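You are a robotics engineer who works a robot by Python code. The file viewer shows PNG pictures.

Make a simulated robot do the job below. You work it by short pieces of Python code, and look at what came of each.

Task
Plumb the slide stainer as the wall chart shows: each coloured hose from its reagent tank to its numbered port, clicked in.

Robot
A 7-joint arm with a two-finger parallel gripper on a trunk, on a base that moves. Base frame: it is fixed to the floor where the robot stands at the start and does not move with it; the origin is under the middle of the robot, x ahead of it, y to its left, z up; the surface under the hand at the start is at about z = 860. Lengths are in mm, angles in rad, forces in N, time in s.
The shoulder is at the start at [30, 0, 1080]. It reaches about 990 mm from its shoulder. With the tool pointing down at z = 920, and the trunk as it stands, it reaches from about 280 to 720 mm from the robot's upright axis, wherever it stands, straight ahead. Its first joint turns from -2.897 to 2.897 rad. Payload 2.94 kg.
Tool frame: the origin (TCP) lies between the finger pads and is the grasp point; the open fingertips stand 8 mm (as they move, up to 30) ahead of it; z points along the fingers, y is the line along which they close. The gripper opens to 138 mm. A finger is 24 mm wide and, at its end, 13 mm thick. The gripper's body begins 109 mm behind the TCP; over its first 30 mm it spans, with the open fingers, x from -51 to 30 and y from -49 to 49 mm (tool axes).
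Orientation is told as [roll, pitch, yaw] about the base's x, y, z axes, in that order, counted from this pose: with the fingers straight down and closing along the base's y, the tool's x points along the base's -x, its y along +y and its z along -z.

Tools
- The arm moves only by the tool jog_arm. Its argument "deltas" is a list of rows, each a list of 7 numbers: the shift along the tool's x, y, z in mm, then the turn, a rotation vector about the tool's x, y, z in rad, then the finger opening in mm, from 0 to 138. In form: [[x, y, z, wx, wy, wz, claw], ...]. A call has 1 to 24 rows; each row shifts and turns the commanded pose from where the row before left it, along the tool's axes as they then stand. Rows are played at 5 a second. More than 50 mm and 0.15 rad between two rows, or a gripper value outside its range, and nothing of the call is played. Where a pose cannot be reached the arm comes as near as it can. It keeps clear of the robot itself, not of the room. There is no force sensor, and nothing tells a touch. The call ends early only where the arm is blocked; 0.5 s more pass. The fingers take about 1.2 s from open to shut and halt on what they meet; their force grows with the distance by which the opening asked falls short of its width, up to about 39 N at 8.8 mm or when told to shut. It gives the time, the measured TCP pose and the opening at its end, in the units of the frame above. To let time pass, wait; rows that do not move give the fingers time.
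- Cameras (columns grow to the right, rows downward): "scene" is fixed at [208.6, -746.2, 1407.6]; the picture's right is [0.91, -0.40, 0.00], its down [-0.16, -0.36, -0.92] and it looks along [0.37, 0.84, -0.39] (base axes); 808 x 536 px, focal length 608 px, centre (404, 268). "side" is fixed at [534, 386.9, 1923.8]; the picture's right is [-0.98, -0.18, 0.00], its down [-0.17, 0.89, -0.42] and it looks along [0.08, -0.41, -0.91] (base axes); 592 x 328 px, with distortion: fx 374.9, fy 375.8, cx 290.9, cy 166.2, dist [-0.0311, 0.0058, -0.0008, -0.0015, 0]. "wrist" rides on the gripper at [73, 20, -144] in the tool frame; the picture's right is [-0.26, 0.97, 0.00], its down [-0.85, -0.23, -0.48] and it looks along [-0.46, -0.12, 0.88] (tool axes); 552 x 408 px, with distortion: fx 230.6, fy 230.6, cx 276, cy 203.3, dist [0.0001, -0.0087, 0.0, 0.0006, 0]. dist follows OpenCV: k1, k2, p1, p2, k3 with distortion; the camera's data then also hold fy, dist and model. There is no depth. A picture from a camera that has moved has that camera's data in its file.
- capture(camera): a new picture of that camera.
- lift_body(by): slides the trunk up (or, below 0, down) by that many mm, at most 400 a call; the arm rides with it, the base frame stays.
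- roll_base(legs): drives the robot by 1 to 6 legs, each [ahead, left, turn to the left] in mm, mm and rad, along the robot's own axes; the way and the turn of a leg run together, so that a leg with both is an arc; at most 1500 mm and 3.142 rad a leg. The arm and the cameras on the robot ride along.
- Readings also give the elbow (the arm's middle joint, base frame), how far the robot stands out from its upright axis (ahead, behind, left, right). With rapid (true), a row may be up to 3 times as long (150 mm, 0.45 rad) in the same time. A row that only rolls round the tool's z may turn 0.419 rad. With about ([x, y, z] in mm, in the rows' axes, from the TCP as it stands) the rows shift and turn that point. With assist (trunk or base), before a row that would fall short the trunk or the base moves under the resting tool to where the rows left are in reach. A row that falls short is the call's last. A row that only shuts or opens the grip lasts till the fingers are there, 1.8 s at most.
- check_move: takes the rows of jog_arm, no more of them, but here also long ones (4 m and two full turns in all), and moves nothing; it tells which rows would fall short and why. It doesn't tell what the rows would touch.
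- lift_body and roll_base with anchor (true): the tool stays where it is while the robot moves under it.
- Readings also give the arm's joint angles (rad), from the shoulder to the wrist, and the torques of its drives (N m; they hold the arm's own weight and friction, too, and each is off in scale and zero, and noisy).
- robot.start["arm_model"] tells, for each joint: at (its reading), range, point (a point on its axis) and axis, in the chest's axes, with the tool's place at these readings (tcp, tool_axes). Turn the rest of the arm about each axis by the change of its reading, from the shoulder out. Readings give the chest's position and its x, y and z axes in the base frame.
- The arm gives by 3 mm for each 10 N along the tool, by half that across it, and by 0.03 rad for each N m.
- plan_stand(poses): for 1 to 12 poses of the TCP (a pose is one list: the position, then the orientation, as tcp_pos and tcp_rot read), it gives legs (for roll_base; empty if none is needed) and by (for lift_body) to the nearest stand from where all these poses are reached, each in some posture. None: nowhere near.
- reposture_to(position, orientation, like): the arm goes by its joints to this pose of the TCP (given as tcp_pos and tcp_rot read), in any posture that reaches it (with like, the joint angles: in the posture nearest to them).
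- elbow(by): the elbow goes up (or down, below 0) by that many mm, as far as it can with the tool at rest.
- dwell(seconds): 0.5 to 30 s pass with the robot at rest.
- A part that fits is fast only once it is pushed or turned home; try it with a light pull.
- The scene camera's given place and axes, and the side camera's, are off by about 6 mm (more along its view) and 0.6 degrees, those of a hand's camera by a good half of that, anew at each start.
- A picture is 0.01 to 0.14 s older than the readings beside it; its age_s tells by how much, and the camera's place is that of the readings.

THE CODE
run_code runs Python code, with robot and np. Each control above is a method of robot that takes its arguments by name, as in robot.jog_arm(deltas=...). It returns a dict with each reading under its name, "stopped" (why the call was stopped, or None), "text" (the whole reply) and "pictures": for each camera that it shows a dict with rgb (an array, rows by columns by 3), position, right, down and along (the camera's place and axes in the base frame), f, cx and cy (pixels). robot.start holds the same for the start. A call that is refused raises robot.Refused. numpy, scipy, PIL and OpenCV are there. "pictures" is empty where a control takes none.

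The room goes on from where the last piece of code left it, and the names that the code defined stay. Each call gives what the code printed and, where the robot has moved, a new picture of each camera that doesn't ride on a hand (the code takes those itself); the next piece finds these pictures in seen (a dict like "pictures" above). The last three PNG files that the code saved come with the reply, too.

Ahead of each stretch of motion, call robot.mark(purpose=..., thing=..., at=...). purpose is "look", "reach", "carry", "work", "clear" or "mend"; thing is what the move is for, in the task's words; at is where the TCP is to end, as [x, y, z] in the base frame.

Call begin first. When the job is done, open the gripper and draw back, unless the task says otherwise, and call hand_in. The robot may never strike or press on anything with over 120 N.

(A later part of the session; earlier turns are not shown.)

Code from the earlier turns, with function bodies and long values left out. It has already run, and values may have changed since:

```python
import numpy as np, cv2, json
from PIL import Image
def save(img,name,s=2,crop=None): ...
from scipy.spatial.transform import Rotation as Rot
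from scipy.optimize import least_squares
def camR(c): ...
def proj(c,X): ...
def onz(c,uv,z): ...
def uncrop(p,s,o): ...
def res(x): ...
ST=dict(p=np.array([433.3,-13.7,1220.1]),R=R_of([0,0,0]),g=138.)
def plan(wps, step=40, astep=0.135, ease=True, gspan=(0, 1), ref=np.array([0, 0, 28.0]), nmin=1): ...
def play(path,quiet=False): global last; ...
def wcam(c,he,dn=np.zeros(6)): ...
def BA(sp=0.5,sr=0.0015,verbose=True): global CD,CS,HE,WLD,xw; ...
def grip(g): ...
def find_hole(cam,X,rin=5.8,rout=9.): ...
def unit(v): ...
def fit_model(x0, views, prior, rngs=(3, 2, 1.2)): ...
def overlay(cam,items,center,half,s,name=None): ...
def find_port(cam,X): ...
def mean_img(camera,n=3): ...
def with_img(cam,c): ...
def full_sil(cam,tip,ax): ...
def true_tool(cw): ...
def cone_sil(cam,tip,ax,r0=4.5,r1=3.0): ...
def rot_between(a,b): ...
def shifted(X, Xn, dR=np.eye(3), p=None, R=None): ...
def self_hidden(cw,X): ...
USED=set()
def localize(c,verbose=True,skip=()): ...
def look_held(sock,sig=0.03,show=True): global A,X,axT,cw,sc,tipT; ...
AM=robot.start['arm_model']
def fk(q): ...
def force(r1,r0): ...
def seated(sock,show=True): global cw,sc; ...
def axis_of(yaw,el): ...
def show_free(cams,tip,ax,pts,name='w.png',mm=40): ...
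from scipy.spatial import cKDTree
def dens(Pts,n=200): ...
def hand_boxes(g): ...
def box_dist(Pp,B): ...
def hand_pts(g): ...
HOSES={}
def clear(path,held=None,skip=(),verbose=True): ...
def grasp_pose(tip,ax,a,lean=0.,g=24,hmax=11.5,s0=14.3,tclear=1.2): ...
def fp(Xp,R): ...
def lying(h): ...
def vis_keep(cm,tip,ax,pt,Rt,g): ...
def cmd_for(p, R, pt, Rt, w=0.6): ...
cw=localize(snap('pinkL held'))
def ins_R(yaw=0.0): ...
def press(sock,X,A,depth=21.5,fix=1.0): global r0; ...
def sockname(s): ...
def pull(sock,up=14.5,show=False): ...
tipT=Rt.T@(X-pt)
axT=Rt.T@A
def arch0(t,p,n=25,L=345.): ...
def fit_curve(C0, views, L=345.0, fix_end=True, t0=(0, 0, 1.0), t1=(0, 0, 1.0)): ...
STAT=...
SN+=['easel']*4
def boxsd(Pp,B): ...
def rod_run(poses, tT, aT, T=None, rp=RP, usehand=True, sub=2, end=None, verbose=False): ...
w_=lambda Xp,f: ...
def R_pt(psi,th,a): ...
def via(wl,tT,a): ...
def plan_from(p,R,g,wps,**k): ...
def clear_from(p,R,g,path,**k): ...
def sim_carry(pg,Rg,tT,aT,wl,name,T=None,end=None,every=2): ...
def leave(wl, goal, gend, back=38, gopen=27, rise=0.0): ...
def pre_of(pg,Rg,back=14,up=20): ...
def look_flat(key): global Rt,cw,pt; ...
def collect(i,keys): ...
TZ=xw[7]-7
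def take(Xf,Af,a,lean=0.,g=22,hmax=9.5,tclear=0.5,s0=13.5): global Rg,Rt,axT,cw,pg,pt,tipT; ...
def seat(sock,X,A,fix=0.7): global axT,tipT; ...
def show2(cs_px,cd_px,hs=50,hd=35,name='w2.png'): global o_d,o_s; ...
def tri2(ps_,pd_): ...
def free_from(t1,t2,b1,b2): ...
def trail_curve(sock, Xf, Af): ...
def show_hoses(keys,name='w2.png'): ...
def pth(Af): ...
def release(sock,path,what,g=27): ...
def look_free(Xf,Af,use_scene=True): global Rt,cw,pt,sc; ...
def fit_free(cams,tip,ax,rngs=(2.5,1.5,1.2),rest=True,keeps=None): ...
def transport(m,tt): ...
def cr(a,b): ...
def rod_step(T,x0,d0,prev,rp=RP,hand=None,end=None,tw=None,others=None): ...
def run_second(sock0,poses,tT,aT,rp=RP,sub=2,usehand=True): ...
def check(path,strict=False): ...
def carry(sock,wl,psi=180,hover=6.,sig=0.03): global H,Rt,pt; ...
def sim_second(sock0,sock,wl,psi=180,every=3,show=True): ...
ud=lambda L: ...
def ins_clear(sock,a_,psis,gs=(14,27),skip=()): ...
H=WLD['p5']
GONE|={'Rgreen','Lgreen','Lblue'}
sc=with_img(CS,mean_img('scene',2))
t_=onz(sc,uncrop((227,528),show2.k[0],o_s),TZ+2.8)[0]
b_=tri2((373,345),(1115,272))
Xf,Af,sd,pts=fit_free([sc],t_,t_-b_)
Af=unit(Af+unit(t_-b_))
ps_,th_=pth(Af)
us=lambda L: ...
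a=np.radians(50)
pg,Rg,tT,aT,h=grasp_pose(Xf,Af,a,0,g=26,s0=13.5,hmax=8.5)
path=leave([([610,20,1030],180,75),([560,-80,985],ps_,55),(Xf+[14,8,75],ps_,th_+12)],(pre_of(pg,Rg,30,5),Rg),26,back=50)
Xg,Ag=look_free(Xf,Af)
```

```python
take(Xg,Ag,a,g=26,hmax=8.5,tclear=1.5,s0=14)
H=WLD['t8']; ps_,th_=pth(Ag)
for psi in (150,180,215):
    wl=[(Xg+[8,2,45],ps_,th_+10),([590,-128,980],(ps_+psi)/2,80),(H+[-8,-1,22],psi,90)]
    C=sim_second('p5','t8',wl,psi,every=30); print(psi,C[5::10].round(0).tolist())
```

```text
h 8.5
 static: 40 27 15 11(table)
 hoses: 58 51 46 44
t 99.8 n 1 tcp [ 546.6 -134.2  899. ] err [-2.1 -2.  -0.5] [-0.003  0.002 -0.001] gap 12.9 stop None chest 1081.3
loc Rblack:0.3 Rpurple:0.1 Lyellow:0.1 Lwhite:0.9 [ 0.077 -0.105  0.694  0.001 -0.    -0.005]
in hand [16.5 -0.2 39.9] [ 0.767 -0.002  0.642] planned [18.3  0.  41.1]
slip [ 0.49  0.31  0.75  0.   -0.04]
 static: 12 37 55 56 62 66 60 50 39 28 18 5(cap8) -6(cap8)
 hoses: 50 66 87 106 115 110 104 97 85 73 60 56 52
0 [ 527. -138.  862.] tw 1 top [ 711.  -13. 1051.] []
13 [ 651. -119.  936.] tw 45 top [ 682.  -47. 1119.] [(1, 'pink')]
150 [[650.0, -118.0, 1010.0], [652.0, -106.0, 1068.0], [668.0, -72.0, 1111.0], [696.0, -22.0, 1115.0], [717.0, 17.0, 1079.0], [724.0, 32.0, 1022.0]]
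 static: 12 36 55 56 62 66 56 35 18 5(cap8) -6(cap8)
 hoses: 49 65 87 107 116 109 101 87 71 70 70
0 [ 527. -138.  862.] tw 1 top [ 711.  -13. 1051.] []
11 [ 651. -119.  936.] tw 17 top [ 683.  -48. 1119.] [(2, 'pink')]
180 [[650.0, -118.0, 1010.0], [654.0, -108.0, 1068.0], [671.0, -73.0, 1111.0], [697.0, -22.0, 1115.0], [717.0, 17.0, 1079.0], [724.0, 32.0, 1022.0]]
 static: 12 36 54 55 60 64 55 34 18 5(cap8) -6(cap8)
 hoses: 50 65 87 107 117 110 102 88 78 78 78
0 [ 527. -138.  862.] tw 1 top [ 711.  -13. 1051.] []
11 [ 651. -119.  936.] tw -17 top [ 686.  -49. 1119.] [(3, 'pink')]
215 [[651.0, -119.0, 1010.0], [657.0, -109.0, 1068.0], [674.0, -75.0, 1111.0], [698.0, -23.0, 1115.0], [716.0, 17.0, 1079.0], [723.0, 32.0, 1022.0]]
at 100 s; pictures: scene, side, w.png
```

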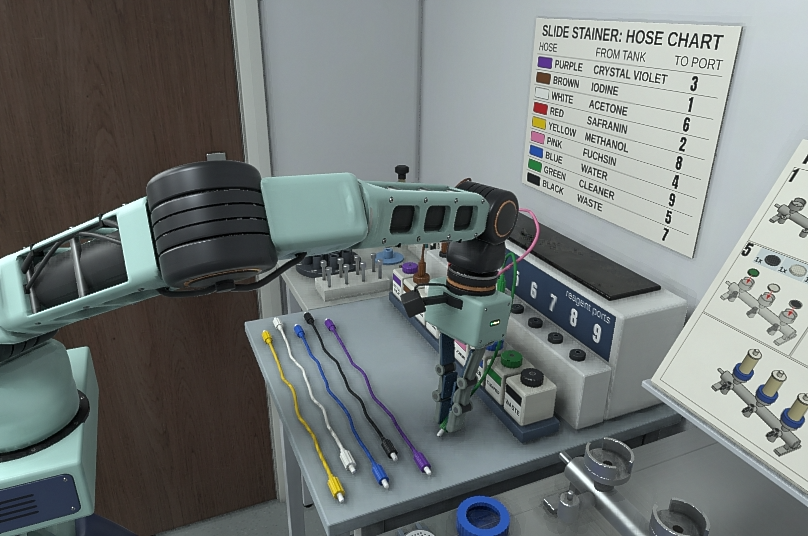

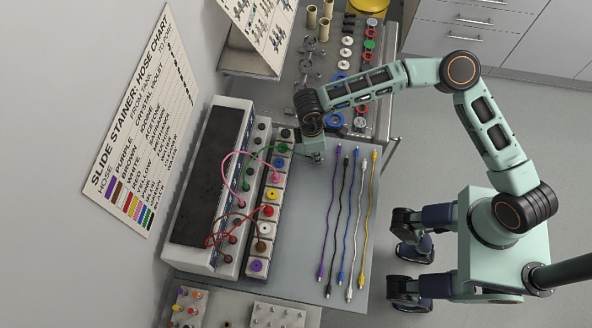

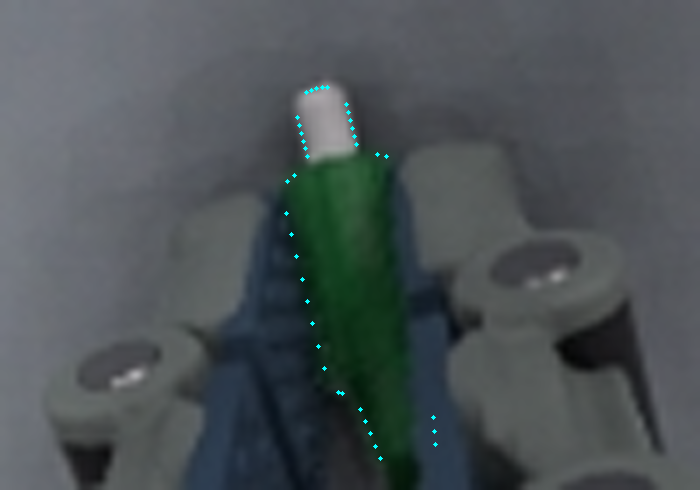

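```python
tipT=tipT+axT*0.5
wl=[(Xg+[8,2,45],ps_,th_+10),([590,-128,980],188,80),(H+[-8,-1,22],180,90)]
carry('t8',wl,sig=0.04)
```

```text
static: 11(table) 36 55 56 62 66 56 35 18 5(cap8)
 hoses: 50 65 87 107 115 108 100 86 70 69
10 every row is in reach
t 102.2 n 10 tcp [ 628.3 -119.8  991.8] err [-2.3 -2.1 -0.7] [-0.001  0.002  0.003] gap 12.9 stop None chest 1079.1
[1.335, 0.911, 1.408, 2.082, 1.208, -0.552, -1.923]
loc p3:0.2 t5:0.2 p6:0.2 t7:0.1 p7:0.1 t8:0.5 t9:0.2 Rpurple:0.2 [-0.016  0.428  0.942  0.001 -0.001 -0.002]
t8 tip-hole [ 0.13 -2.03  6.33] axis [ 0.052 -0.031 -0.998] slip [-0.13  0.08  1.12 -0.06 -0.03] sd [0.27 0.01] tool-cmd [-0.2 -2.2  0.2]
by grasp [-0.29 -1.28  6.14] [-0.003 -0.001 -1.   ]
at 102 s; pictures: scene, side, w.png
```

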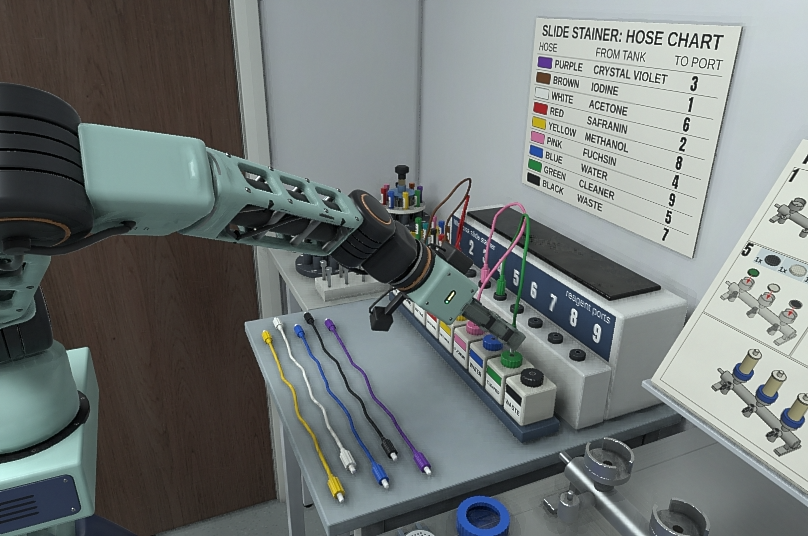

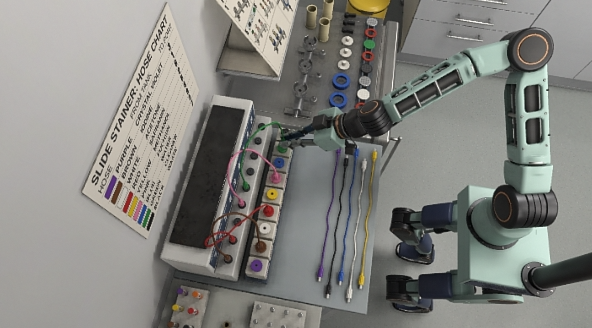

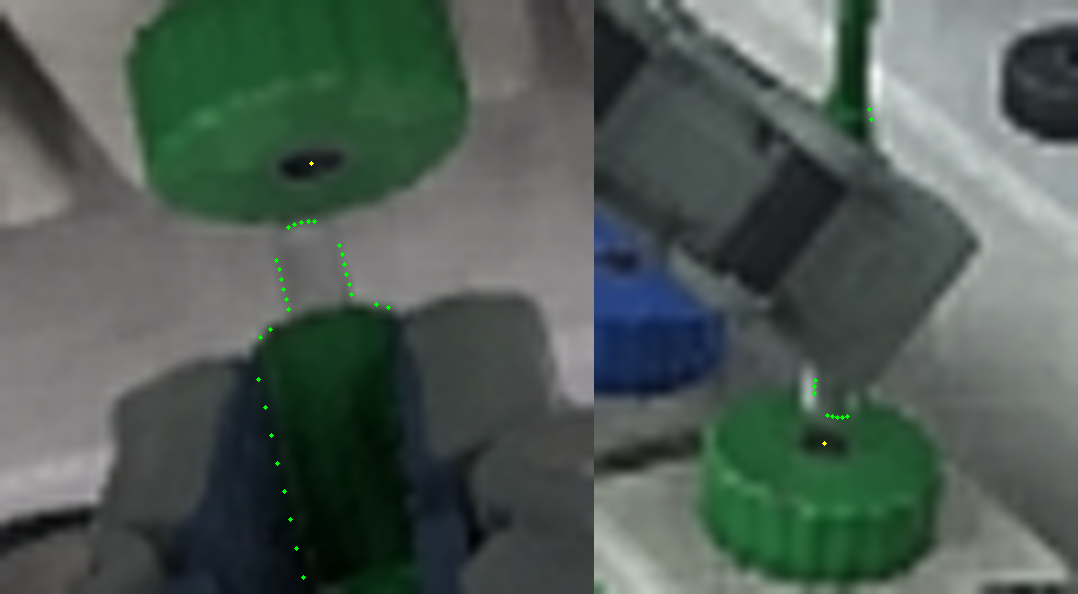

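```python
def compare(cands,n=4):
    global sc
    sc=with_img(CS,mean_img('scene',n)); ims=[]; dist=(H-sc['position'])@sc['along']; h=int(round(16*sc['f']/dist)); s=int(200/h)
    for d,A_ in cands: ims.append(overlay(sc,[(full_sil(sc,H+d,unit(A_))[0],(0,255,255)),([H],(255,255,0))],proj(sc,H+[0,0,27])[0],(h,int(h*2.1)),s))
    ims.append(overlay(sc,[],proj(sc,H+[0,0,27])[0],(h,int(h*2.1)),s)); Image.fromarray(np.hstack(ims)).save('w.png')
compare([([0.1,-2.0,6.3],[0.05,-.03,-1]),([-1.1,-1.9,6.6],[0.015,-.03,-1])])
```

```text
at 102 s; pictures: w.png
```

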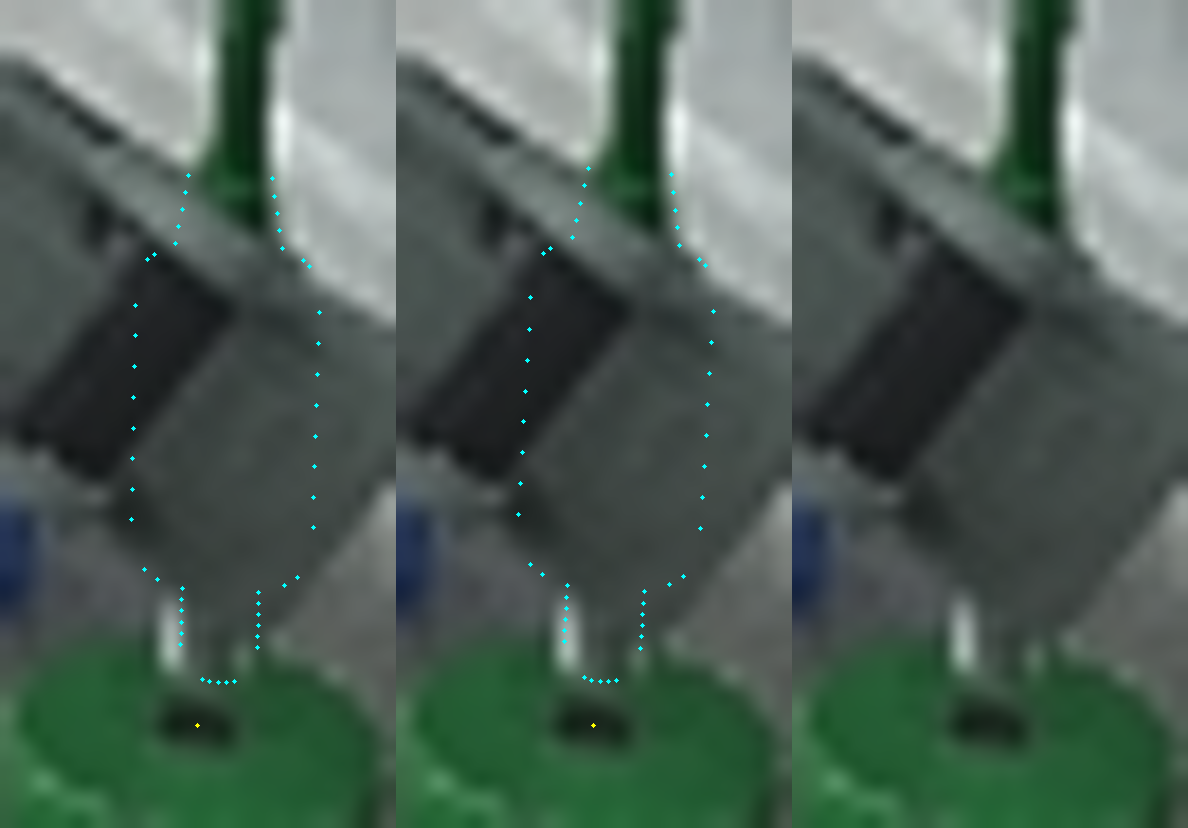

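```python
seat('t8',H+[-1.1,-1.9,6.6],unit([0.01,-0.025,-1]))
sc=with_img(CS,mean_img('scene',2)); sd_=with_img(CD,mean_img('side',2))
save(sc['rgb'],'s.png',6,(440,185,600,385)); save(sd_['rgb'],'d.png',8,(205,105,305,225))
```

```text
t 103.6 n 6 tcp [ 628.6 -118.3  975.1] err [-2.8 -1.9 10.5] [-0.004 -0.02   0.005] gap 12.9 stop None chest 1079.2
force [ 0.  -2.3 19.4]
t8 tip by tool [  0.5  -0.2 -10.8] tool-cmd [ 0.1 -2.3 10.4]
t 104.5 n 2 tcp [ 630.9 -117.9  975.5] err [-1.  -1.5 -3.6] [-0.002  0.007 -0.004] gap 12.9 stop None chest 1082.0
force [-2.3 -1.7 -4.9]
t8 tip by tool [  0.1  -0.2 -10.8] tool-cmd [ 0.3 -2.4 -3.5]
HOLDS
at 104 s; pictures: scene, side, w.png, s.png, d.png
```

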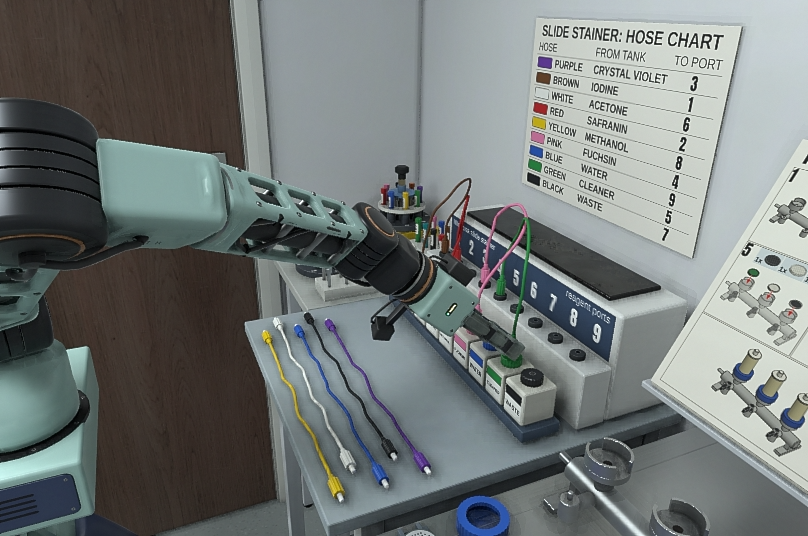

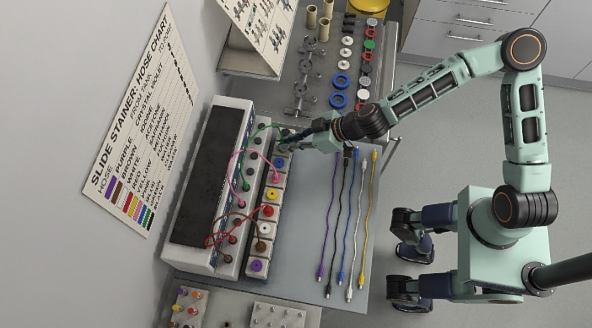

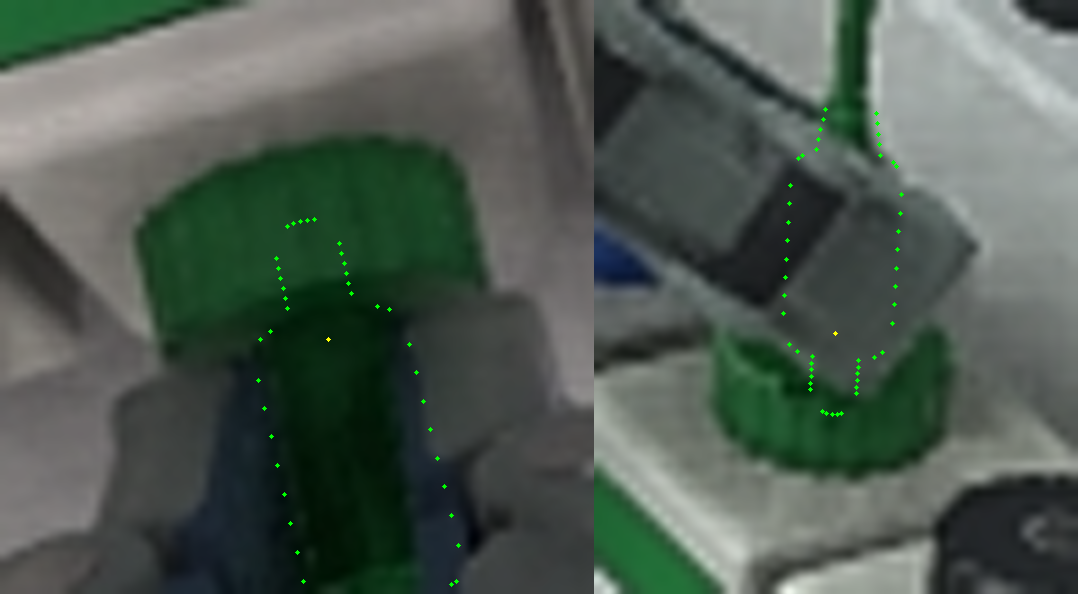

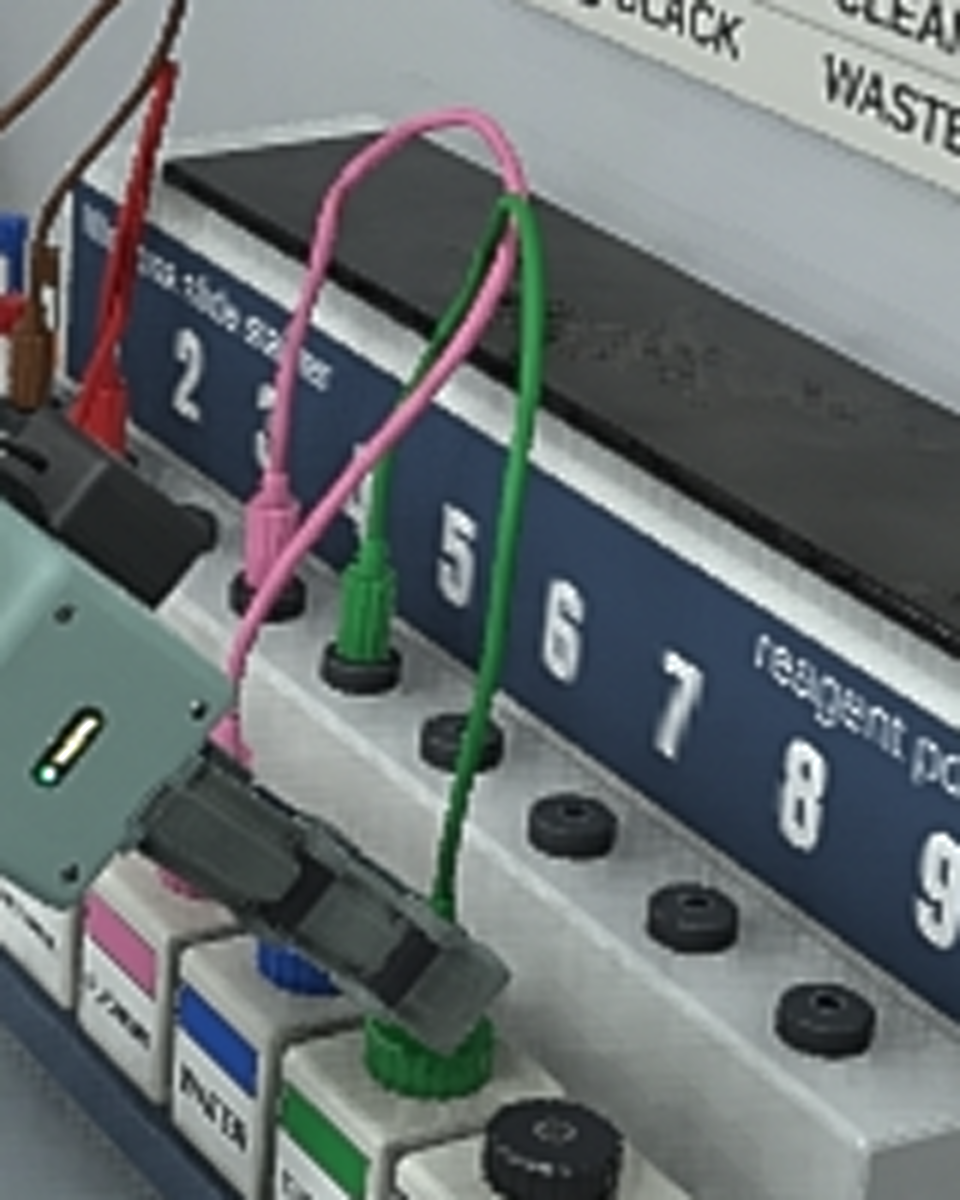

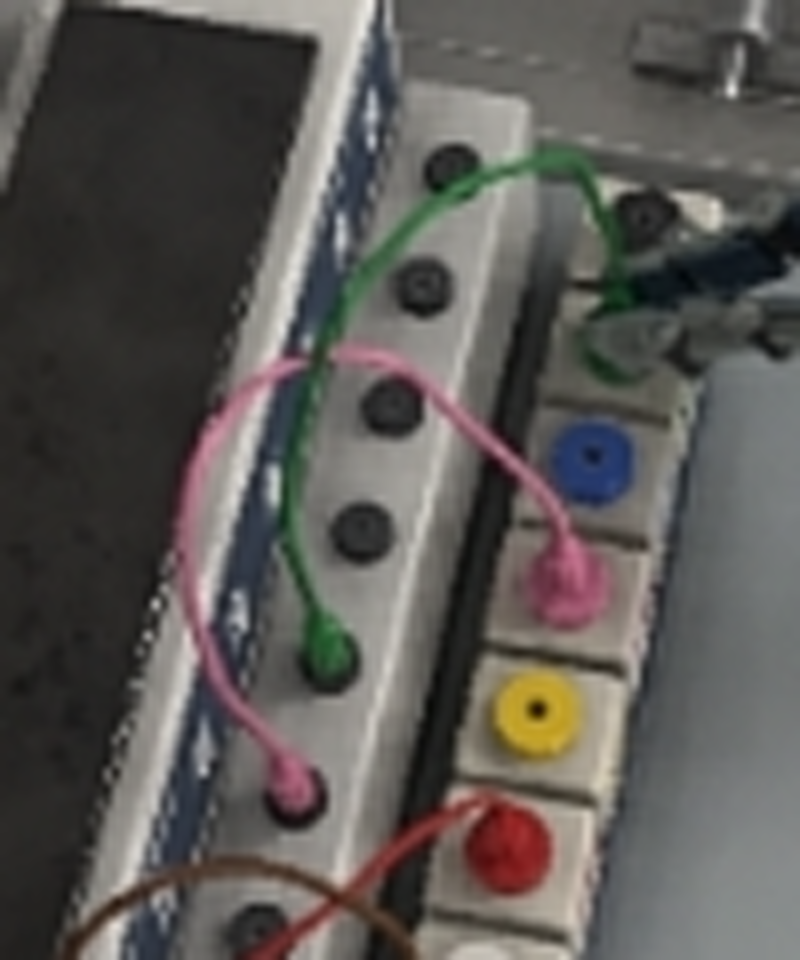

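```python
us=lambda L:np.array([uncrop(p,6,(440,185)) for p in L]); ud=lambda L:np.array([uncrop(p,8,(205,105)) for p in L])
Cg=fit_curve(arch0('t8','p5',13)+np.outer(np.sin(np.linspace(0,np.pi,13))**2,[20,-5,0]),[(sc,us([(448,880),(465,790),(490,670),(512,520),(532,380),(534,290),(520,205),(490,245),(455,315),(415,380),(382,470),(378,520)])),(sd_,ud([(615,255),(598,195),(570,158),(510,168),(450,200),(385,252),(340,315),(312,390),(293,470),(292,540),(312,600)]))]); print(Cg.round(0))
Cp=fit_curve(dens(HOSES['pink'],13),[(sc,us([(235,680),(262,600),(320,515),(390,430),(460,345),(505,270),(515,190),(480,122),(430,125),(370,165),(330,215),(305,310),(283,410)])),(sd_,ud([(565,525),(520,470),(465,425),(410,375),(350,353),(290,365),(235,400),(195,465),(185,550),(200,640),(235,710),(275,755)]))]); print(Cp.round(0))
HOSES['green']=dens(Cg,60); HOSES['pink']=dens(Cp,60)
def ins_clear(sock,a_,psis,g=24,skip=()):
    t=np.array([np.sin(a_),0,np.cos(a_)]);u=np.array([np.cos(a_),0,-np.sin(a_)]); tT=(np.array([12,0,26.8])@t+13.5)*t+(np.array([-12,0,26.8])@u+5.8)*u
    for ps in psis:
        R=R_pt(ps,90,a_); s=''
        for dz in (-11,8):
            p=WLD[sock]+[0,0,dz]-R@tT; Hp=p+hand_pts(g)@R.T; d=box_dist(Hp,STAT); d[:,[3,6+int(sock[1])-1]]=99; j=d.min(0).argmin(); hs=[]
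            for k,v in HOSES.items():
                if k in skip: continue
                D=box_dist((v-p)@R,hand_boxes(g)); 
                if D.min()<12: hs.append('%s %d(b%d,n%d)'%(k,D.min()-2.5,D.min(0).argmin(),(D.min(1)<2.5).sum()))
            s+=' | %s %d %s'%(SN[j],d.min(),hs)
        print(sock,'a',round(np.degrees(a_)),'psi',ps,s)
for a_ in (40,50): ins_clear('p6',np.radians(a_),(130,140,150,200,210,220,230,255,270))
ins_clear('p7',np.radians(45),(170,180,190,230,240,250))
```

```text
[[ 651. -119.  981.]
 [ 652. -121. 1010.]
 [ 656. -121. 1039.]
 [ 662. -115. 1066.]
 [ 673. -103. 1090.]
 [ 685.  -84. 1107.]
 [ 699.  -61. 1117.]
 [ 713.  -36. 1115.]
 [ 722.  -14. 1099.]
 [ 728.    4. 1078.]
 [ 728.   19. 1053.]
 [ 726.   28. 1026.]
 [ 724.   32.  997.]]
[[ 651.  -18.  981.]
 [ 657.  -20. 1009.]
 [ 671.  -23. 1035.]
 [ 688.  -27. 1057.]
 [ 708.  -26. 1079.]
 [ 727.  -15. 1097.]
 [ 740.    6. 1110.]
 [ 747.   34. 1112.]
 [ 746.   60. 1102.]
 [ 739.   78. 1081.]
 [ 733.   85. 1054.]
 [ 727.   84. 1026.]
 [ 724.   82.  997.]]
p6 a 40 psi 130  | machine 6 ['pink 8(b11,n0)', 'green -5(b6,n7)'] | machine 6 ['pink 3(b11,n0)', 'green -6(b6,n7)']
p6 a 40 psi 140  | machine 9 ['pink 1(b11,n0)', 'green 0(b6,n0)'] | machine 9 ['pink -2(b11,n2)', 'green -1(b6,n2)']
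p6 a 40 psi 150  | machine 11 ['pink -5(b11,n6)', 'green 5(b6,n0)'] | machine 11 ['pink -7(b11,n6)', 'green 3(b6,n0)']
p6 a 40 psi 200  | machine 15 ['pink -7(b6,n6)', 'green 0(b0,n1)'] | machine 15 ['pink -3(b6,n4)', 'green 7(b0,n0)']
p6 a 40 psi 210  | machine 11 ['pink -12(b6,n7)', 'green -9(b0,n9)'] | machine 11 ['pink -10(b6,n6)', 'green -3(b14,n4)']
p6 a 40 psi 220  | machine 9 ['pink -6(b6,n4)', 'green -16(b0,n14)'] | machine 9 ['pink -10(b6,n7)', 'green -4(b14,n7)']
p6 a 40 psi 230  | machine 6 ['pink 0(b6,n0)', 'green -18(b0,n14)'] | machine 6 ['pink -5(b6,n3)', 'green -4(b0,n10)']
p6 a 40 psi 255  | machine 0 ['green -17(b0,n14)'] | machine 0 ['pink 9(b6,n0)', 'green -3(b9,n8)']
p6 a 40 psi 270  | machine -9 ['green -9(b0,n6)'] | machine -4 ['green -3(b9,n2)']
p6 a 50 psi 130  | machine 6 ['green -4(b6,n5)'] | machine 6 ['pink 6(b11,n0)', 'green -5(b6,n7)']
p6 a 50 psi 140  | machine 9 ['pink 4(b11,n0)', 'green 1(b6,n0)'] | machine 9 ['pink 0(b11,n1)', 'green 0(b6,n1)']
p6 a 50 psi 150  | machine 11 ['pink -3(b11,n6)', 'green 6(b6,n0)'] | machine 11 ['pink -5(b11,n6)', 'green 4(b6,n0)']
p6 a 50 psi 200  | machine 15 ['pink -8(b6,n6)', 'green 8(b0,n0)'] | machine 15 ['pink -5(b6,n5)']
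p6 a 50 psi 210  | machine 11 ['pink -10(b6,n7)', 'green -4(b0,n5)'] | machine 11 ['pink -12(b6,n6)', 'green 0(b14,n0)']
p6 a 50 psi 220  | machine 9 ['pink -2(b6,n2)', 'green -12(b0,n12)'] | machine 9 ['pink -6(b6,n5)', 'green -6(b14,n6)']
p6 a 50 psi 230  | machine 6 ['pink 4(b6,n0)', 'green -15(b0,n13)'] | machine 6 ['pink -2(b6,n1)', 'green -3(b0,n9)']
p6 a 50 psi 255  | machine 0 ['green -13(b0,n12)'] | machine 0 ['green -5(b9,n8)']
p6 a 50 psi 270  | machine -9 ['green -2(b0,n2)'] | machine -4 ['green 4(b9,n0)']
p7 a 45 psi 170  | machine 18 ['pink -2(b7,n6)'] | machine 18 ['pink -1(b6,n5)']
p7 a 45 psi 180  | machine 23 ['pink 5(b7,n0)', 'green 4(b13,n0)'] | machine 23 ['pink 6(b6,n0)', 'green 3(b12,n0)']
p7 a 45 psi 190  | machine 18 ['green -6(b13,n7)'] | machine 18 ['green -5(b12,n6)']
p7 a 45 psi 230  | machine 6 ['green 0(b7,n1)'] | machine 6 ['green 0(b7,n3)']
p7 a 45 psi 240  | machine 5 ['green -8(b8,n6)'] | machine 5 ['green -8(b7,n6)']
p7 a 45 psi 250  | machine 1 ['green -2(b8,n2)'] | machine 1 ['green 0(b7,n2)']
at 104 s; pictures: none, as the robot has not moved
```

```python
CUR='purple'; a=np.radians(42)
ins_clear('p3',a,(200,208,216))
pg,Rg,tT,aT,h=grasp_pose(WLD['Rpurple'],[0,-1,0],a,0,g=21,s0=13.5,tclear=0.5); print(h)
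H=WLD['p3']
for wl in ([([485,-203,915],268,10),([530,-160,1010],250,55),([610,40,1050],215,90),([700,118,1035],208,90),(H+[-1,-1,35],208,90)],
           [([485,-200,915],268,10),([540,-120,990],250,55),([620,50,1040],215,90),([700,118,1035],208,90),(H+[-1,-1,35],208,90)]):
    o,T=sim_carry(pg,Rg,tT,aT,wl+[(H+[0,0,6],208,90)],'purple',every=3)
```

```text
p3 a 42 psi 200  | machine 15 ['red -5(b6,n3)', 'brown 8(b8,n0)'] | machine 15 ['red -5(b5,n5)', 'brown 5(b7,n0)']
p3 a 42 psi 208  | machine 12 ['pink 7(b11,n0)', 'red -6(b6,n5)'] | machine 12 ['pink 7(b11,n0)', 'red -5(b5,n7)']
p3 a 42 psi 216  | machine 10 ['pink 4(b11,n0)', 'red -7(b6,n7)'] | machine 10 ['pink 4(b11,n0)', 'red -6(b6,n7)']
5.90000000000002
 static: 11(table) 38 66 86 103 111 113 113 114 116 115 114 112 109 105 101 86 57 25 15 13 -4(ledge)
 hoses: 12 32 58 80 101 103 106 100 94 85 81 82 80 74 74 74 46 21 12 -3(red:5) -9(red:6) -12(red:6)
0 [ 481. -207.  867.] far tip [481. 230. 867.] [0.   1.   0.04] top [481. 228. 867.] [(19, 'black')]
3 [ 490. -199.  937.] far tip [479. 219. 867.] [-0.06  1.    0.02] top [ 494. -136.  953.] [(22, 'black')]
6 [ 509. -182.  985.] far tip [481. 196. 864.] [-0.19  0.96 -0.19] top [ 520. -125. 1020.] [(24, 'black')]
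9 [ 534. -154. 1014.] far tip [488. 170. 862.] [-0.32  0.86 -0.41] top [ 551.  -90. 1068.] []
12 [ 564.  -69. 1038.] far tip [488. 169. 861.] [-0.58  0.52 -0.62] top [ 580.  -19. 1107.] []
15 [ 607.   35. 1050.] far tip [488. 168. 860.] [-0.41 -0.03 -0.91] top [ 588.   84. 1132.] []
18 [ 689.  111. 1039.] far tip [488. 168. 860.] [-0.44 -0.06 -0.89] top [ 644.  133. 1123.] []
21 [724. 132. 969.] far tip [487. 167. 862.] [-0.77 -0.5  -0.38] top [ 692.  169. 1057.] [(21, 'red')]
22 [724. 132. 952.] far tip [487. 167. 862.] [-0.77 -0.55 -0.31] top [ 693.  174. 1042.] [(15, 'red')]
 static: 11(table) 38 65 81 94 98 96 93 93 96 96 96 96 95 93 87 58 26 15 13 -4(ledge)
 hoses: 12 32 56 76 95 94 90 82 77 77 79 68 65 65 67 49 24 12 -3(red:5) -9(red:6) -12(red:6)
0 [ 481. -207.  867.] far tip [481. 230. 867.] [0.   1.   0.04] top [481. 228. 867.] [(19, 'black')]
3 [ 491. -192.  934.] far tip [479. 226. 867.] [-0.05  1.    0.03] top [ 495. -129.  951.] [(20, 'black')]
6 [ 516. -156.  970.] far tip [477. 224. 865.] [-0.24  0.96 -0.12] top [ 527. -100. 1007.] [(19, 'black')]
9 [ 547. -106.  997.] far tip [476. 220. 862.] [-0.4   0.84 -0.36] top [ 562.  -44. 1053.] [(19, 'black')]
12 [ 579.  -28. 1027.] far tip [476. 219. 861.] [-0.57  0.57 -0.58] top [ 588.   21. 1097.] [(19, 'black')]
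15 [ 627.   58. 1040.] far tip [476. 219. 860.] [-0.33  0.35 -0.87] top [ 592.   96. 1122.] [(19, 'black')]
18 [ 715.  127. 1020.] far tip [476. 219. 861.] [-0.66  0.25 -0.71] top [ 682.  139. 1101.] [(6, 'brown'), (19, 'black')]
21 [724. 132. 952.] far tip [475. 217. 862.] [-0.9  -0.26 -0.34] top [ 694.  175. 1041.] [(15, 'red'), (19, 'black')]
at 104 s; pictures: none, as the robot has not moved
```

```python
wlP=[([485,-203,915],268,10),([530,-160,1010],250,55),([610,40,1050],215,90),([700,118,1035],208,90),(H+[-1,-1,35],208,90)]
path=leave([([555,-140,985],215,55),([488,-168,930],264,8)],(pre_of(pg,Rg),Rg),21,back=40); clear(path+[(pg,Rg,21)],skip=['purple']); check(path,True)
release('t8',path,'purple hose, port end'); print(last['joint angles'],last['elbow'])
Xf,Af=look_flat('Rpurple')
```

```text
static: 11(cap8) 29 45 53 57 59 61 64 68 73 78 81 85 89 89 80 70 58 38 30 1(table)
 hoses: 9(green:10) 17 33 43 51 58 65 70 77 83 83 78 77 79 82 70 58 46 26 20 4(black:5)
20 would fall short: row 8, 9, 10, 11, 12, 13, 14, 15, 16, 17, 18, 19 (row 8: joint 7 at its end (1 is at the shoulder); short by 6.0 mm and 0.122 rad; another posture of the arm reaches the last pose; with assist the robot looks for a place from which the rows are in reach)
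Traceback (most recent call last):
  File "code83", line 3, in <module>
    path=leave([([555,-140,985],215,55),([488,-168,930],264,8)],(pre_of(pg,Rg),Rg),21,back=40); clear(path+[(pg,Rg,21)],skip=['purple']); check(path,True)
                                                                                                                                          ~~~~~^^^^^^^^^^^
  File "code61", line 5, in check
    if strict and 'every row is in reach' not in t: raise RuntimeError('reach')
                                                    ^^^^^^^^^^^^^^^^^^^^^^^^^^^
RuntimeError: reach
at 104 s; pictures: scene, side
```

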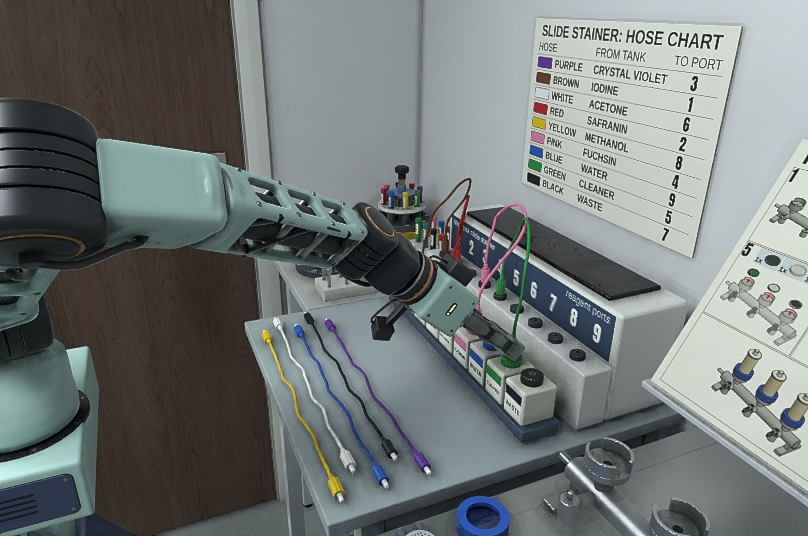

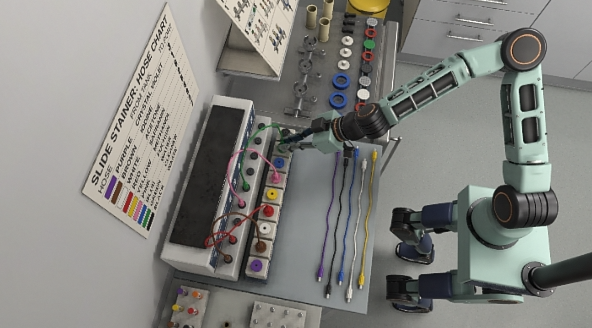

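```python
RNG=np.array(AM['range'])
def fkw(q):
    p,R,pts,axs=fk(q); c_=np.array(last['chest position']); return p+c_,R,pts+c_
def ik(p,R,like,w=0.02):
    like=np.clip(np.array(like,float),RNG[:,0]+1e-3,RNG[:,1]-1e-3)
    def f(q):
        pp,RR,_=fkw(q); return np.r_[(pp-p)/100,Rot.from_matrix(RR@R.T).as_rotvec()*2,w*(q-like)]
    s=least_squares(f,like,bounds=(RNG[:,0],RNG[:,1])); return s.x,np.linalg.norm(s.fun[:6])
q0=np.array(last['joint angles']); print(q0,fkw(q0)[0],last['tcp_pos'])
p_,Q=ST['p'].copy(),ST['R'].copy(); pr0=p_-Q[:,2]*50+[-25,0,10]
qa,e=ik(pr0,Q,q0); print(qa,e)
goal=pre_of(pg,Rg)+[0,5,30]
for like in ([-0.07,0.5,-0.08,1.9,-0.8,0.9,-1.1],[0.5,0.6,0.5,1.9,-0.4,0.9,-1.3],[0.8,0.8,1.0,1.9,-0.2,0.9,-1.5]):
    qb,e=ik(goal,Rg,like); print(qb.round(2),round(e,4)); pth_=[fkw(qa+(qb-qa)*f)[:2]+(24,) for f in np.linspace(0.1,1,10)]
    print([(q+Q_[:,2]*28).round(0).tolist() for q,Q_,g in pth_]); clear_from(pr0,Q,24,pth_)
```

```text
[ 1.309  0.937  1.374  2.079  1.171 -0.552 -1.888] [ 631.047 -118.375  977.813] [630.9, -117.9, 975.5]
[ 1.561  0.834  1.58   2.243  1.309 -0.525 -1.944] 0.0001521925603074286
[-0.23  0.51 -0.13  1.95 -0.93  1.04 -0.82] 0.0001
[[618.0, -59.0, 981.0], [624.0, 3.0, 950.0], [607.0, 58.0, 911.0], [572.0, 94.0, 867.0], [527.0, 101.0, 825.0], [483.0, 78.0, 793.0], [453.0, 26.0, 781.0], [443.0, -42.0, 797.0], [454.0, -112.0, 847.0], [481.0, -170.0, 929.0]]
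 static: 30 3(cap6) -2(tanks) -2(table) -41(table) -70(table) -80(table) -72(table) -44(table) 19
 hoses: 32 20 36 43 -5(purple:6) -12(black:6) -7(purple:11) -11(blue:6) -9(purple:11) 7(black:5)
[ 0.13  0.53  0.31  1.95 -1.1   1.2  -0.71] 0.0004
[[622.0, -57.0, 1001.0], [629.0, 10.0, 986.0], [611.0, 70.0, 958.0], [573.0, 111.0, 918.0], [525.0, 122.0, 874.0], [479.0, 99.0, 835.0], [446.0, 45.0, 812.0], [435.0, -29.0, 817.0], [449.0, -107.0, 855.0], [481.0, -170.0, 929.0]]
 static: 46 30 14 17 6(table) -30(table) -50(table) -47(table) -30(table) 24
 hoses: 32 11 31 47 16 -8(black:6) -11(blue:6) -12(blue:6) -5(blue:5) 12
[ 0.37  0.59  0.61  1.95 -1.21  1.33 -0.65] 0.0005
[[624.0, -54.0, 1014.0], [630.0, 17.0, 1010.0], [609.0, 81.0, 989.0], [568.0, 125.0, 952.0], [517.0, 136.0, 906.0], [469.0, 111.0, 862.0], [436.0, 54.0, 833.0], [428.0, -24.0, 830.0], [444.0, -104.0, 862.0], [481.0, -170.0, 929.0]]
 static: 58 53 37 36 38 -4(table) -31(table) -34(table) -20(table) 27
 hoses: 34 20 28 39 32 -6(black:5) -5(black:11) -10(black:11) -6(blue:5) 16
at 104 s; pictures: none, as the robot has not moved
```

```python
pr0=p_-Q[:,2]*50+[-15,0,10]; qa,e=ik(pr0,Q,q0)
for Xp,ps,th in (([560,-135,1005],200,62),([535,-150,1000],222,45),([520,-160,1000],240,30)):
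  Rb=R_pt(ps,th,a); goal=fp(Xp,Rb)
  for like in ([0.2,0.3,0,2.1,-0.2,0.3,-0.3],):
    qb,e=ik(goal,Rb,like); print(Xp,qb.round(2),round(e,4)); pth_=[fkw(qa+(qb-qa)*f)[:2]+(24,) for f in np.linspace(0.125,1,8)]
    print([(q+Q_[:,2]*28).round(0).tolist() for q,Q_,g in pth_]); clear_from(pr0,Q,24,pth_)
```

```text
[560, -135, 1005] [ 0.44  0.35  0.13  1.65  0.13  0.96 -0.73] 0.0004
[[635.0, -96.0, 994.0], [657.0, -74.0, 985.0], [666.0, -56.0, 975.0], [662.0, -46.0, 965.0], [648.0, -47.0, 959.0], [625.0, -63.0, 961.0], [595.0, -94.0, 975.0], [560.0, -135.0, 1005.0]]
 static: 36 26 15 6(cap7) 1(cap7) 3(cap7) 24 59
 hoses: 6(green:10) 7(green:11) 13 5(pink:5) 4(pink:5) 20 27 53
[535, -150, 1000] [ 0.35  0.47  0.12  1.45 -0.1   1.25 -0.94] 0.0005
[[647.0, -88.0, 1005.0], [674.0, -56.0, 1000.0], [681.0, -27.0, 987.0], [670.0, -11.0, 969.0], [645.0, -15.0, 952.0], [611.0, -42.0, 945.0], [574.0, -91.0, 958.0], [535.0, -150.0, 1000.0]]
 static: 46 41 27 12 -3(cap6) -1(cap7) 17 63
 hoses: 7(green:10) 10 -8(pink:5) -3(pink:5) 8(pink:10) 24 37 65
[520, -160, 1000] [ 0.2   0.5   0.08  1.44 -0.34  1.33 -1.08] 0.0006
[[649.0, -76.0, 1005.0], [674.0, -31.0, 996.0], [674.0, 7.0, 975.0], [654.0, 27.0, 947.0], [621.0, 16.0, 922.0], [584.0, -25.0, 914.0], [551.0, -90.0, 937.0], [520.0, -160.0, 1000.0]]
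 static: 47 38 17 -5(cap5) -12(tanks) -3(tanks) 31 71
 hoses: 15 -8(pink:5) -5(pink:11) -12(pink:11) 1(pink:11) 26 56 59
at 104 s; pictures: none, as the robot has not moved
```

```python
robot.mark(purpose='clear',thing='green plug in the cleaner tank',at=list(pr0)); grip(27)
play(plan([(p_-Q[:,2]*38,Q,27),(pr0,Q,27)]))
robot.mark(purpose='reach',thing='purple hose, port end',at=list(pg))
print(last['elbow']); r=robot.elbow(by=250); print(r['text']); last=r
path=plan([(fp([555,-135,990],R_pt(205,60,np.radians(45))),R_pt(205,60,np.radians(45)),25),(fp([488,-168,930],R_pt(264,8,np.radians(45))),R_pt(264,8,np.radians(45)),22),(pre_of(pg,Rg),Rg,21)])
clear(path,skip=['purple']); check(path)
```

```text
t 105.2 n 1 tcp [ 630.9 -117.1  979.9] err [-1.  -0.7  0.8] [-0.004  0.004  0.   ] gap 27.4 stop None chest 1082.3
t 106.1 n 2 tcp [ 578.5 -120.  1022.4] err [-0.3 -3.   0.9] [-0.006  0.002 -0.003] gap 27.4 stop None chest 1079.1
[72.1, -259.6, 1326.5]
time: 107.8
tcp_pos: [578.7, -119.7, 1022.5]
tcp_rot: [0.019, -0.864, -0.015]
finger_gap: 27.4
joint angles: [1.339, 0.356, 1.133, 2.206, 0.555, -0.063, -0.935]
joint torques: [-0.17, -8.29, 2.62, -7.87, 0.04, -0.74, -0.04]
elbow: [91.2, -128.1, 1413.7]
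out of reach, approached as far as the arm can: row 1
trunk travel left (down, up): [-300.0, 153.0]
robot x, y, heading: [2.1, -2.0, 0.006]
stands out: [609.0, 283.0, 283.0, 283.0]
chest position: [-0.3, 0.1, 1080.0]
chest axes: [[1.0, 0.0, -0.0001], [0.0, 1.0, -0.0001], [0.0001, 0.0001, 1.0]]
 static: 64 68 71 72 72 73 75 77 80 83 85 88 92 86 78 69 58 38 30
 hoses: 45 50 57 63 70 76 81 87 91 87 82 81 82 79 69 58 46 26 20
19 every row is in reach
at 108 s; pictures: scene, side
```

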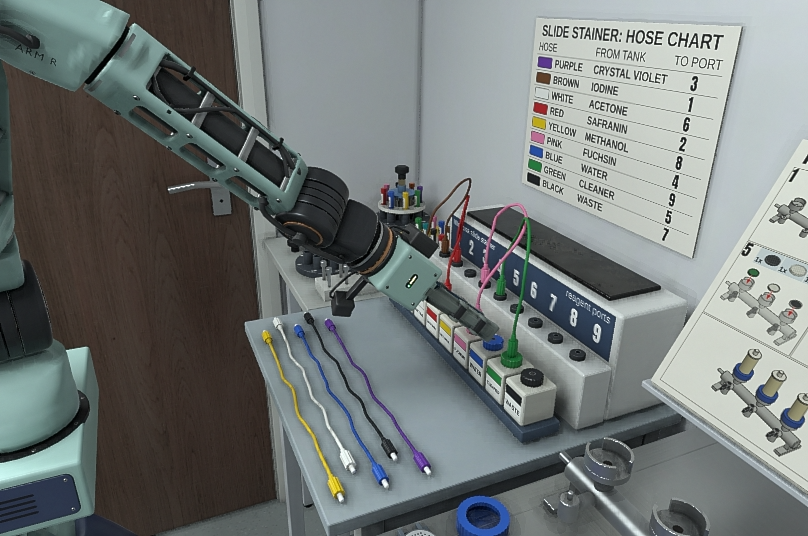

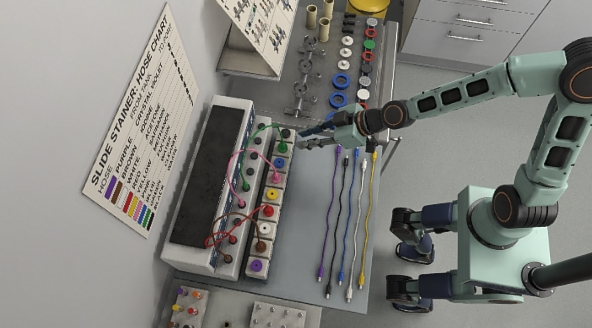

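```python
play(path); print(last['joint angles'],last['elbow'])
Xf,Af=look_flat('Rpurple')
```

```text
t 112.2 n 19 tcp [ 479.4 -154.9  916.9] err [-1.4 -1.2 -0.4] [-0.004  0.007 -0.   ] gap 21.1 stop None chest 1079.7
[0.194, 0.599, 0.368, 1.958, -1.171, 1.204, -0.644] [256.3, -29.9, 1357.0]
loc p6:2.7 t9:0.3 Ryellow:0.3 Rwhite:0.4 Rblue:0.2 [-0.53   0.666 -0.379 -0.004 -0.001  0.003]
Rpurple [ 480.348 -206.775  867.007] moved [-0.5 -0.2  0. ] [-0.014 -1.     0.   ] med 0.18 tool-cmd [-1.5 -2.1  0.2]
at 112 s; pictures: scene, side, w.png
```

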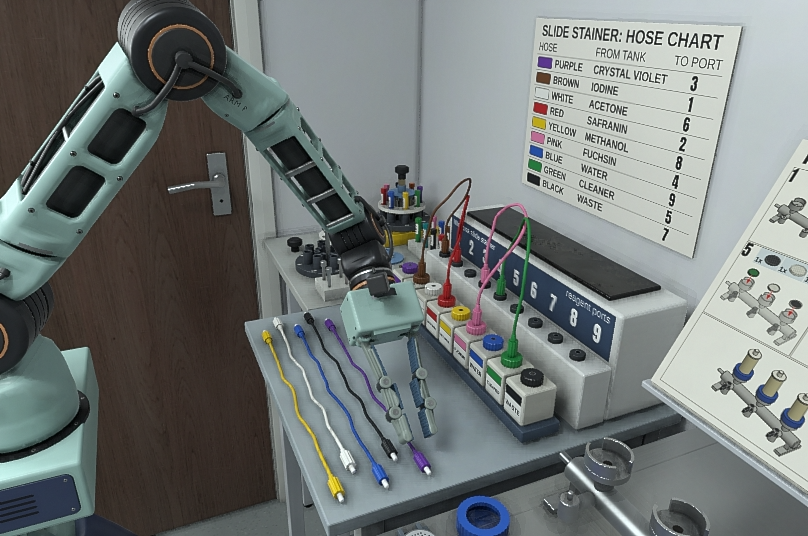

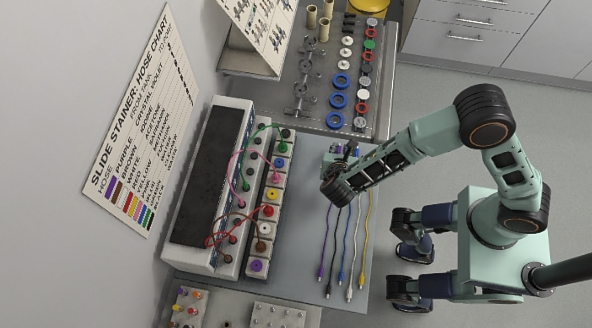

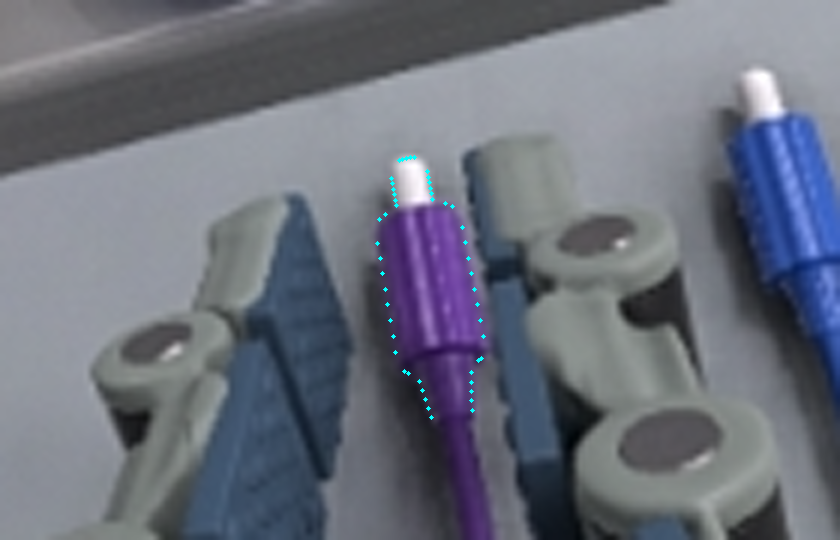

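```python
def los_blocked(cw,Xk,key):
    s=np.linspace(0.06,0.95,60)[:,None]; Pp=Xk+[0,0,1.]+(cw['position']-Xk)*s
    if box_dist(Pp,STAT[1:15]).min()<0: return True
    if key[0] in 'tp':
        for k,v in HOSES.items():
            if k!=CUR and cKDTree(v).query(Pp)[0].min()<7: return True
        for u in USED:
            if u!=key and cKDTree(WLD[u]+np.array([[0,0,z] for z in (3,12,21,30)])).query(Pp)[0].min()<14: return True
    return False
def localize(c,verbose=True,skip=()):
    cw=wcam(c,HE); dn=np.zeros(6)
    for it in range(2):
        obs=[]
        for k,Xk in WLD.items():
            if k in USED or k in GONE or k in skip: continue
            if ((Xk-cw['position'])@cw['along'])<40: continue
            uv=proj(cw,Xk)[0]
            if not(12<uv[0]<540 and 12<uv[1]<396): continue
            if k[0] in 'tp':
                if unit(cw['position']-Xk)[2]<0.13 or los_blocked(cw,Xk,k): continue
                if self_hidden(cw,Xk+np.array([[0,0,0],[0,8,0],[0,-8,0],[8,0,0],[-8,0,-6 if k[0]=='p' else 0]])).any(): continue
                if k[0]=='t':
                    r_=find_hole(cw,Xk)
                    if r_ is None or r_[1]<18 or r_[2]>0.45*r_[1]: continue
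                    obs.append((k,r_[0],0.15 if r_[1]>50 else .3))
                else:
                    r_=find_port(cw,Xk)
                    if r_ is None or r_[1]>0.25: continue
                    obs.append((k,r_[0],0.2))
            else:
                A=np.array([0,-1. if k[0]=='R' else 1.,0]); R=camR(cw)
                if self_hidden(cw,np.array([Xk,Xk-A*18,Xk-A*35])).any() or not(12<proj(cw,Xk-A*35)[0,0]<540): continue
                x,sd,md=fit_model([0,0],[(cw,lambda x:full_sil(cw,Xk+R[:,0]*x[0]+R[:,1]*x[1],A))],lambda y:y/4.,(2.5,1.5,1.2))
                if md<0.33: obs.append((k,proj(cw,Xk+R[:,0]*x[0]+R[:,1]*x[1])[0],0.4 if k[0]=='R' else 0.6))
        if not obs: print('no landmarks'); return cw
        Xs=np.array([WLD[o[0]] for o in obs]); U=np.array([o[1] for o in obs]); Sg=np.array([o[2] for o in obs])[:,None]; wt=np.ones((len(obs),1))
        for rep in range(5):
            s=least_squares(lambda d:np.r_[((proj(wcam(c,HE,d),Xs)-U)/Sg*wt).ravel(),d[:3]/0.8,d[3:]/0.002],dn,x_scale=[1,1,1,.003,.003,.003]); dn=s.x; cw=wcam(c,HE,dn)
            e=np.linalg.norm(proj(cw,Xs)-U,axis=1); wt=1/np.sqrt(1+(e[:,None]/Sg/2)**2)
    if verbose: print('loc',' '.join('%s:%.1f'%(o[0],v) for o,v in zip(obs,e)),dn.round(3))
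    return cw
Xf,Af=look_flat('Rpurple')
take(Xf,Af,a,g=21)
assert 11.5<last['finger_gap']<14.5
GONE|={'Rpurple','Lpurple'}; del HOSES['purple']
carry('p3',wlP,psi=208); save(cw['rgb'],'w2.png',2)
```

```text
loc p6:3.2 t9:0.0 Ryellow:0.3 Rwhite:0.2 Rblue:0.3 [ 0.284  0.408 -0.032 -0.002  0.001  0.001]
Rpurple [ 480.593 -206.594  867.007] moved [-0.2 -0.   0. ] [-0.015 -1.     0.   ] med 0.2 tool-cmd [-1.1 -2.1  0.4]
h 5.9
 static: 24 14 4(table) 0(table)
 hoses: 16 8(black:5) 5(black:5) 5(black:5)
t 114.2 n 1 tcp [ 482.1 -164.6  888. ] err [ 0.1 -1.2  0.3] [-0.005  0.003 -0.004] gap 12.5 stop None chest 1079.7
loc p7:2.6 Ryellow:0.3 Rwhite:0.3 Rblue:0.1 [-0.192  0.241 -0.038 -0.001  0.001  0.001]
in hand [12.3 -0.4 43.1] [ 0.668 -0.001  0.744] planned [12.2  0.  44.8]
slip [-0.38  0.12  0.1   0.    0.  ]
 static: 10(table) 37 66 87 104 111 112 112 113 115 116 114 112 109 105 101 85 55 23 14 13
 hoses: 12 32 58 80 101 103 106 99 93 85 81 81 79 73 73 73 45 19 11 -3(red:5) -9(red:6)
21 every row is in reach
t 118.8 n 21 tcp [ 705.   123.7 1010.4] err [-1.2 -0.1  1. ] [0.001 0.003 0.   ] gap 12.5 stop None chest 1079.6
[0.272, 0.557, 0.473, 1.639, 0.136, 0.325, -0.55]
loc t1:0.1 t3:0.2 p3:0.2 t5:0.2 p6:0.6 p9:0.6 [ 0.29   1.436  1.067 -0.    -0.001 -0.003]
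p3 tip-hole [2.31 1.37 4.69] axis [-0.075 -0.047 -0.996] slip [ 1.37  0.23 -2.8   0.08 -0.01] sd [0.96 0.04] tool-cmd [2.1 0.3 0.1]
by grasp [1.86 1.1  5.98] [-0.007 -0.003 -1.   ]
at 119 s; pictures: scene, side, w.png, w2.png
```

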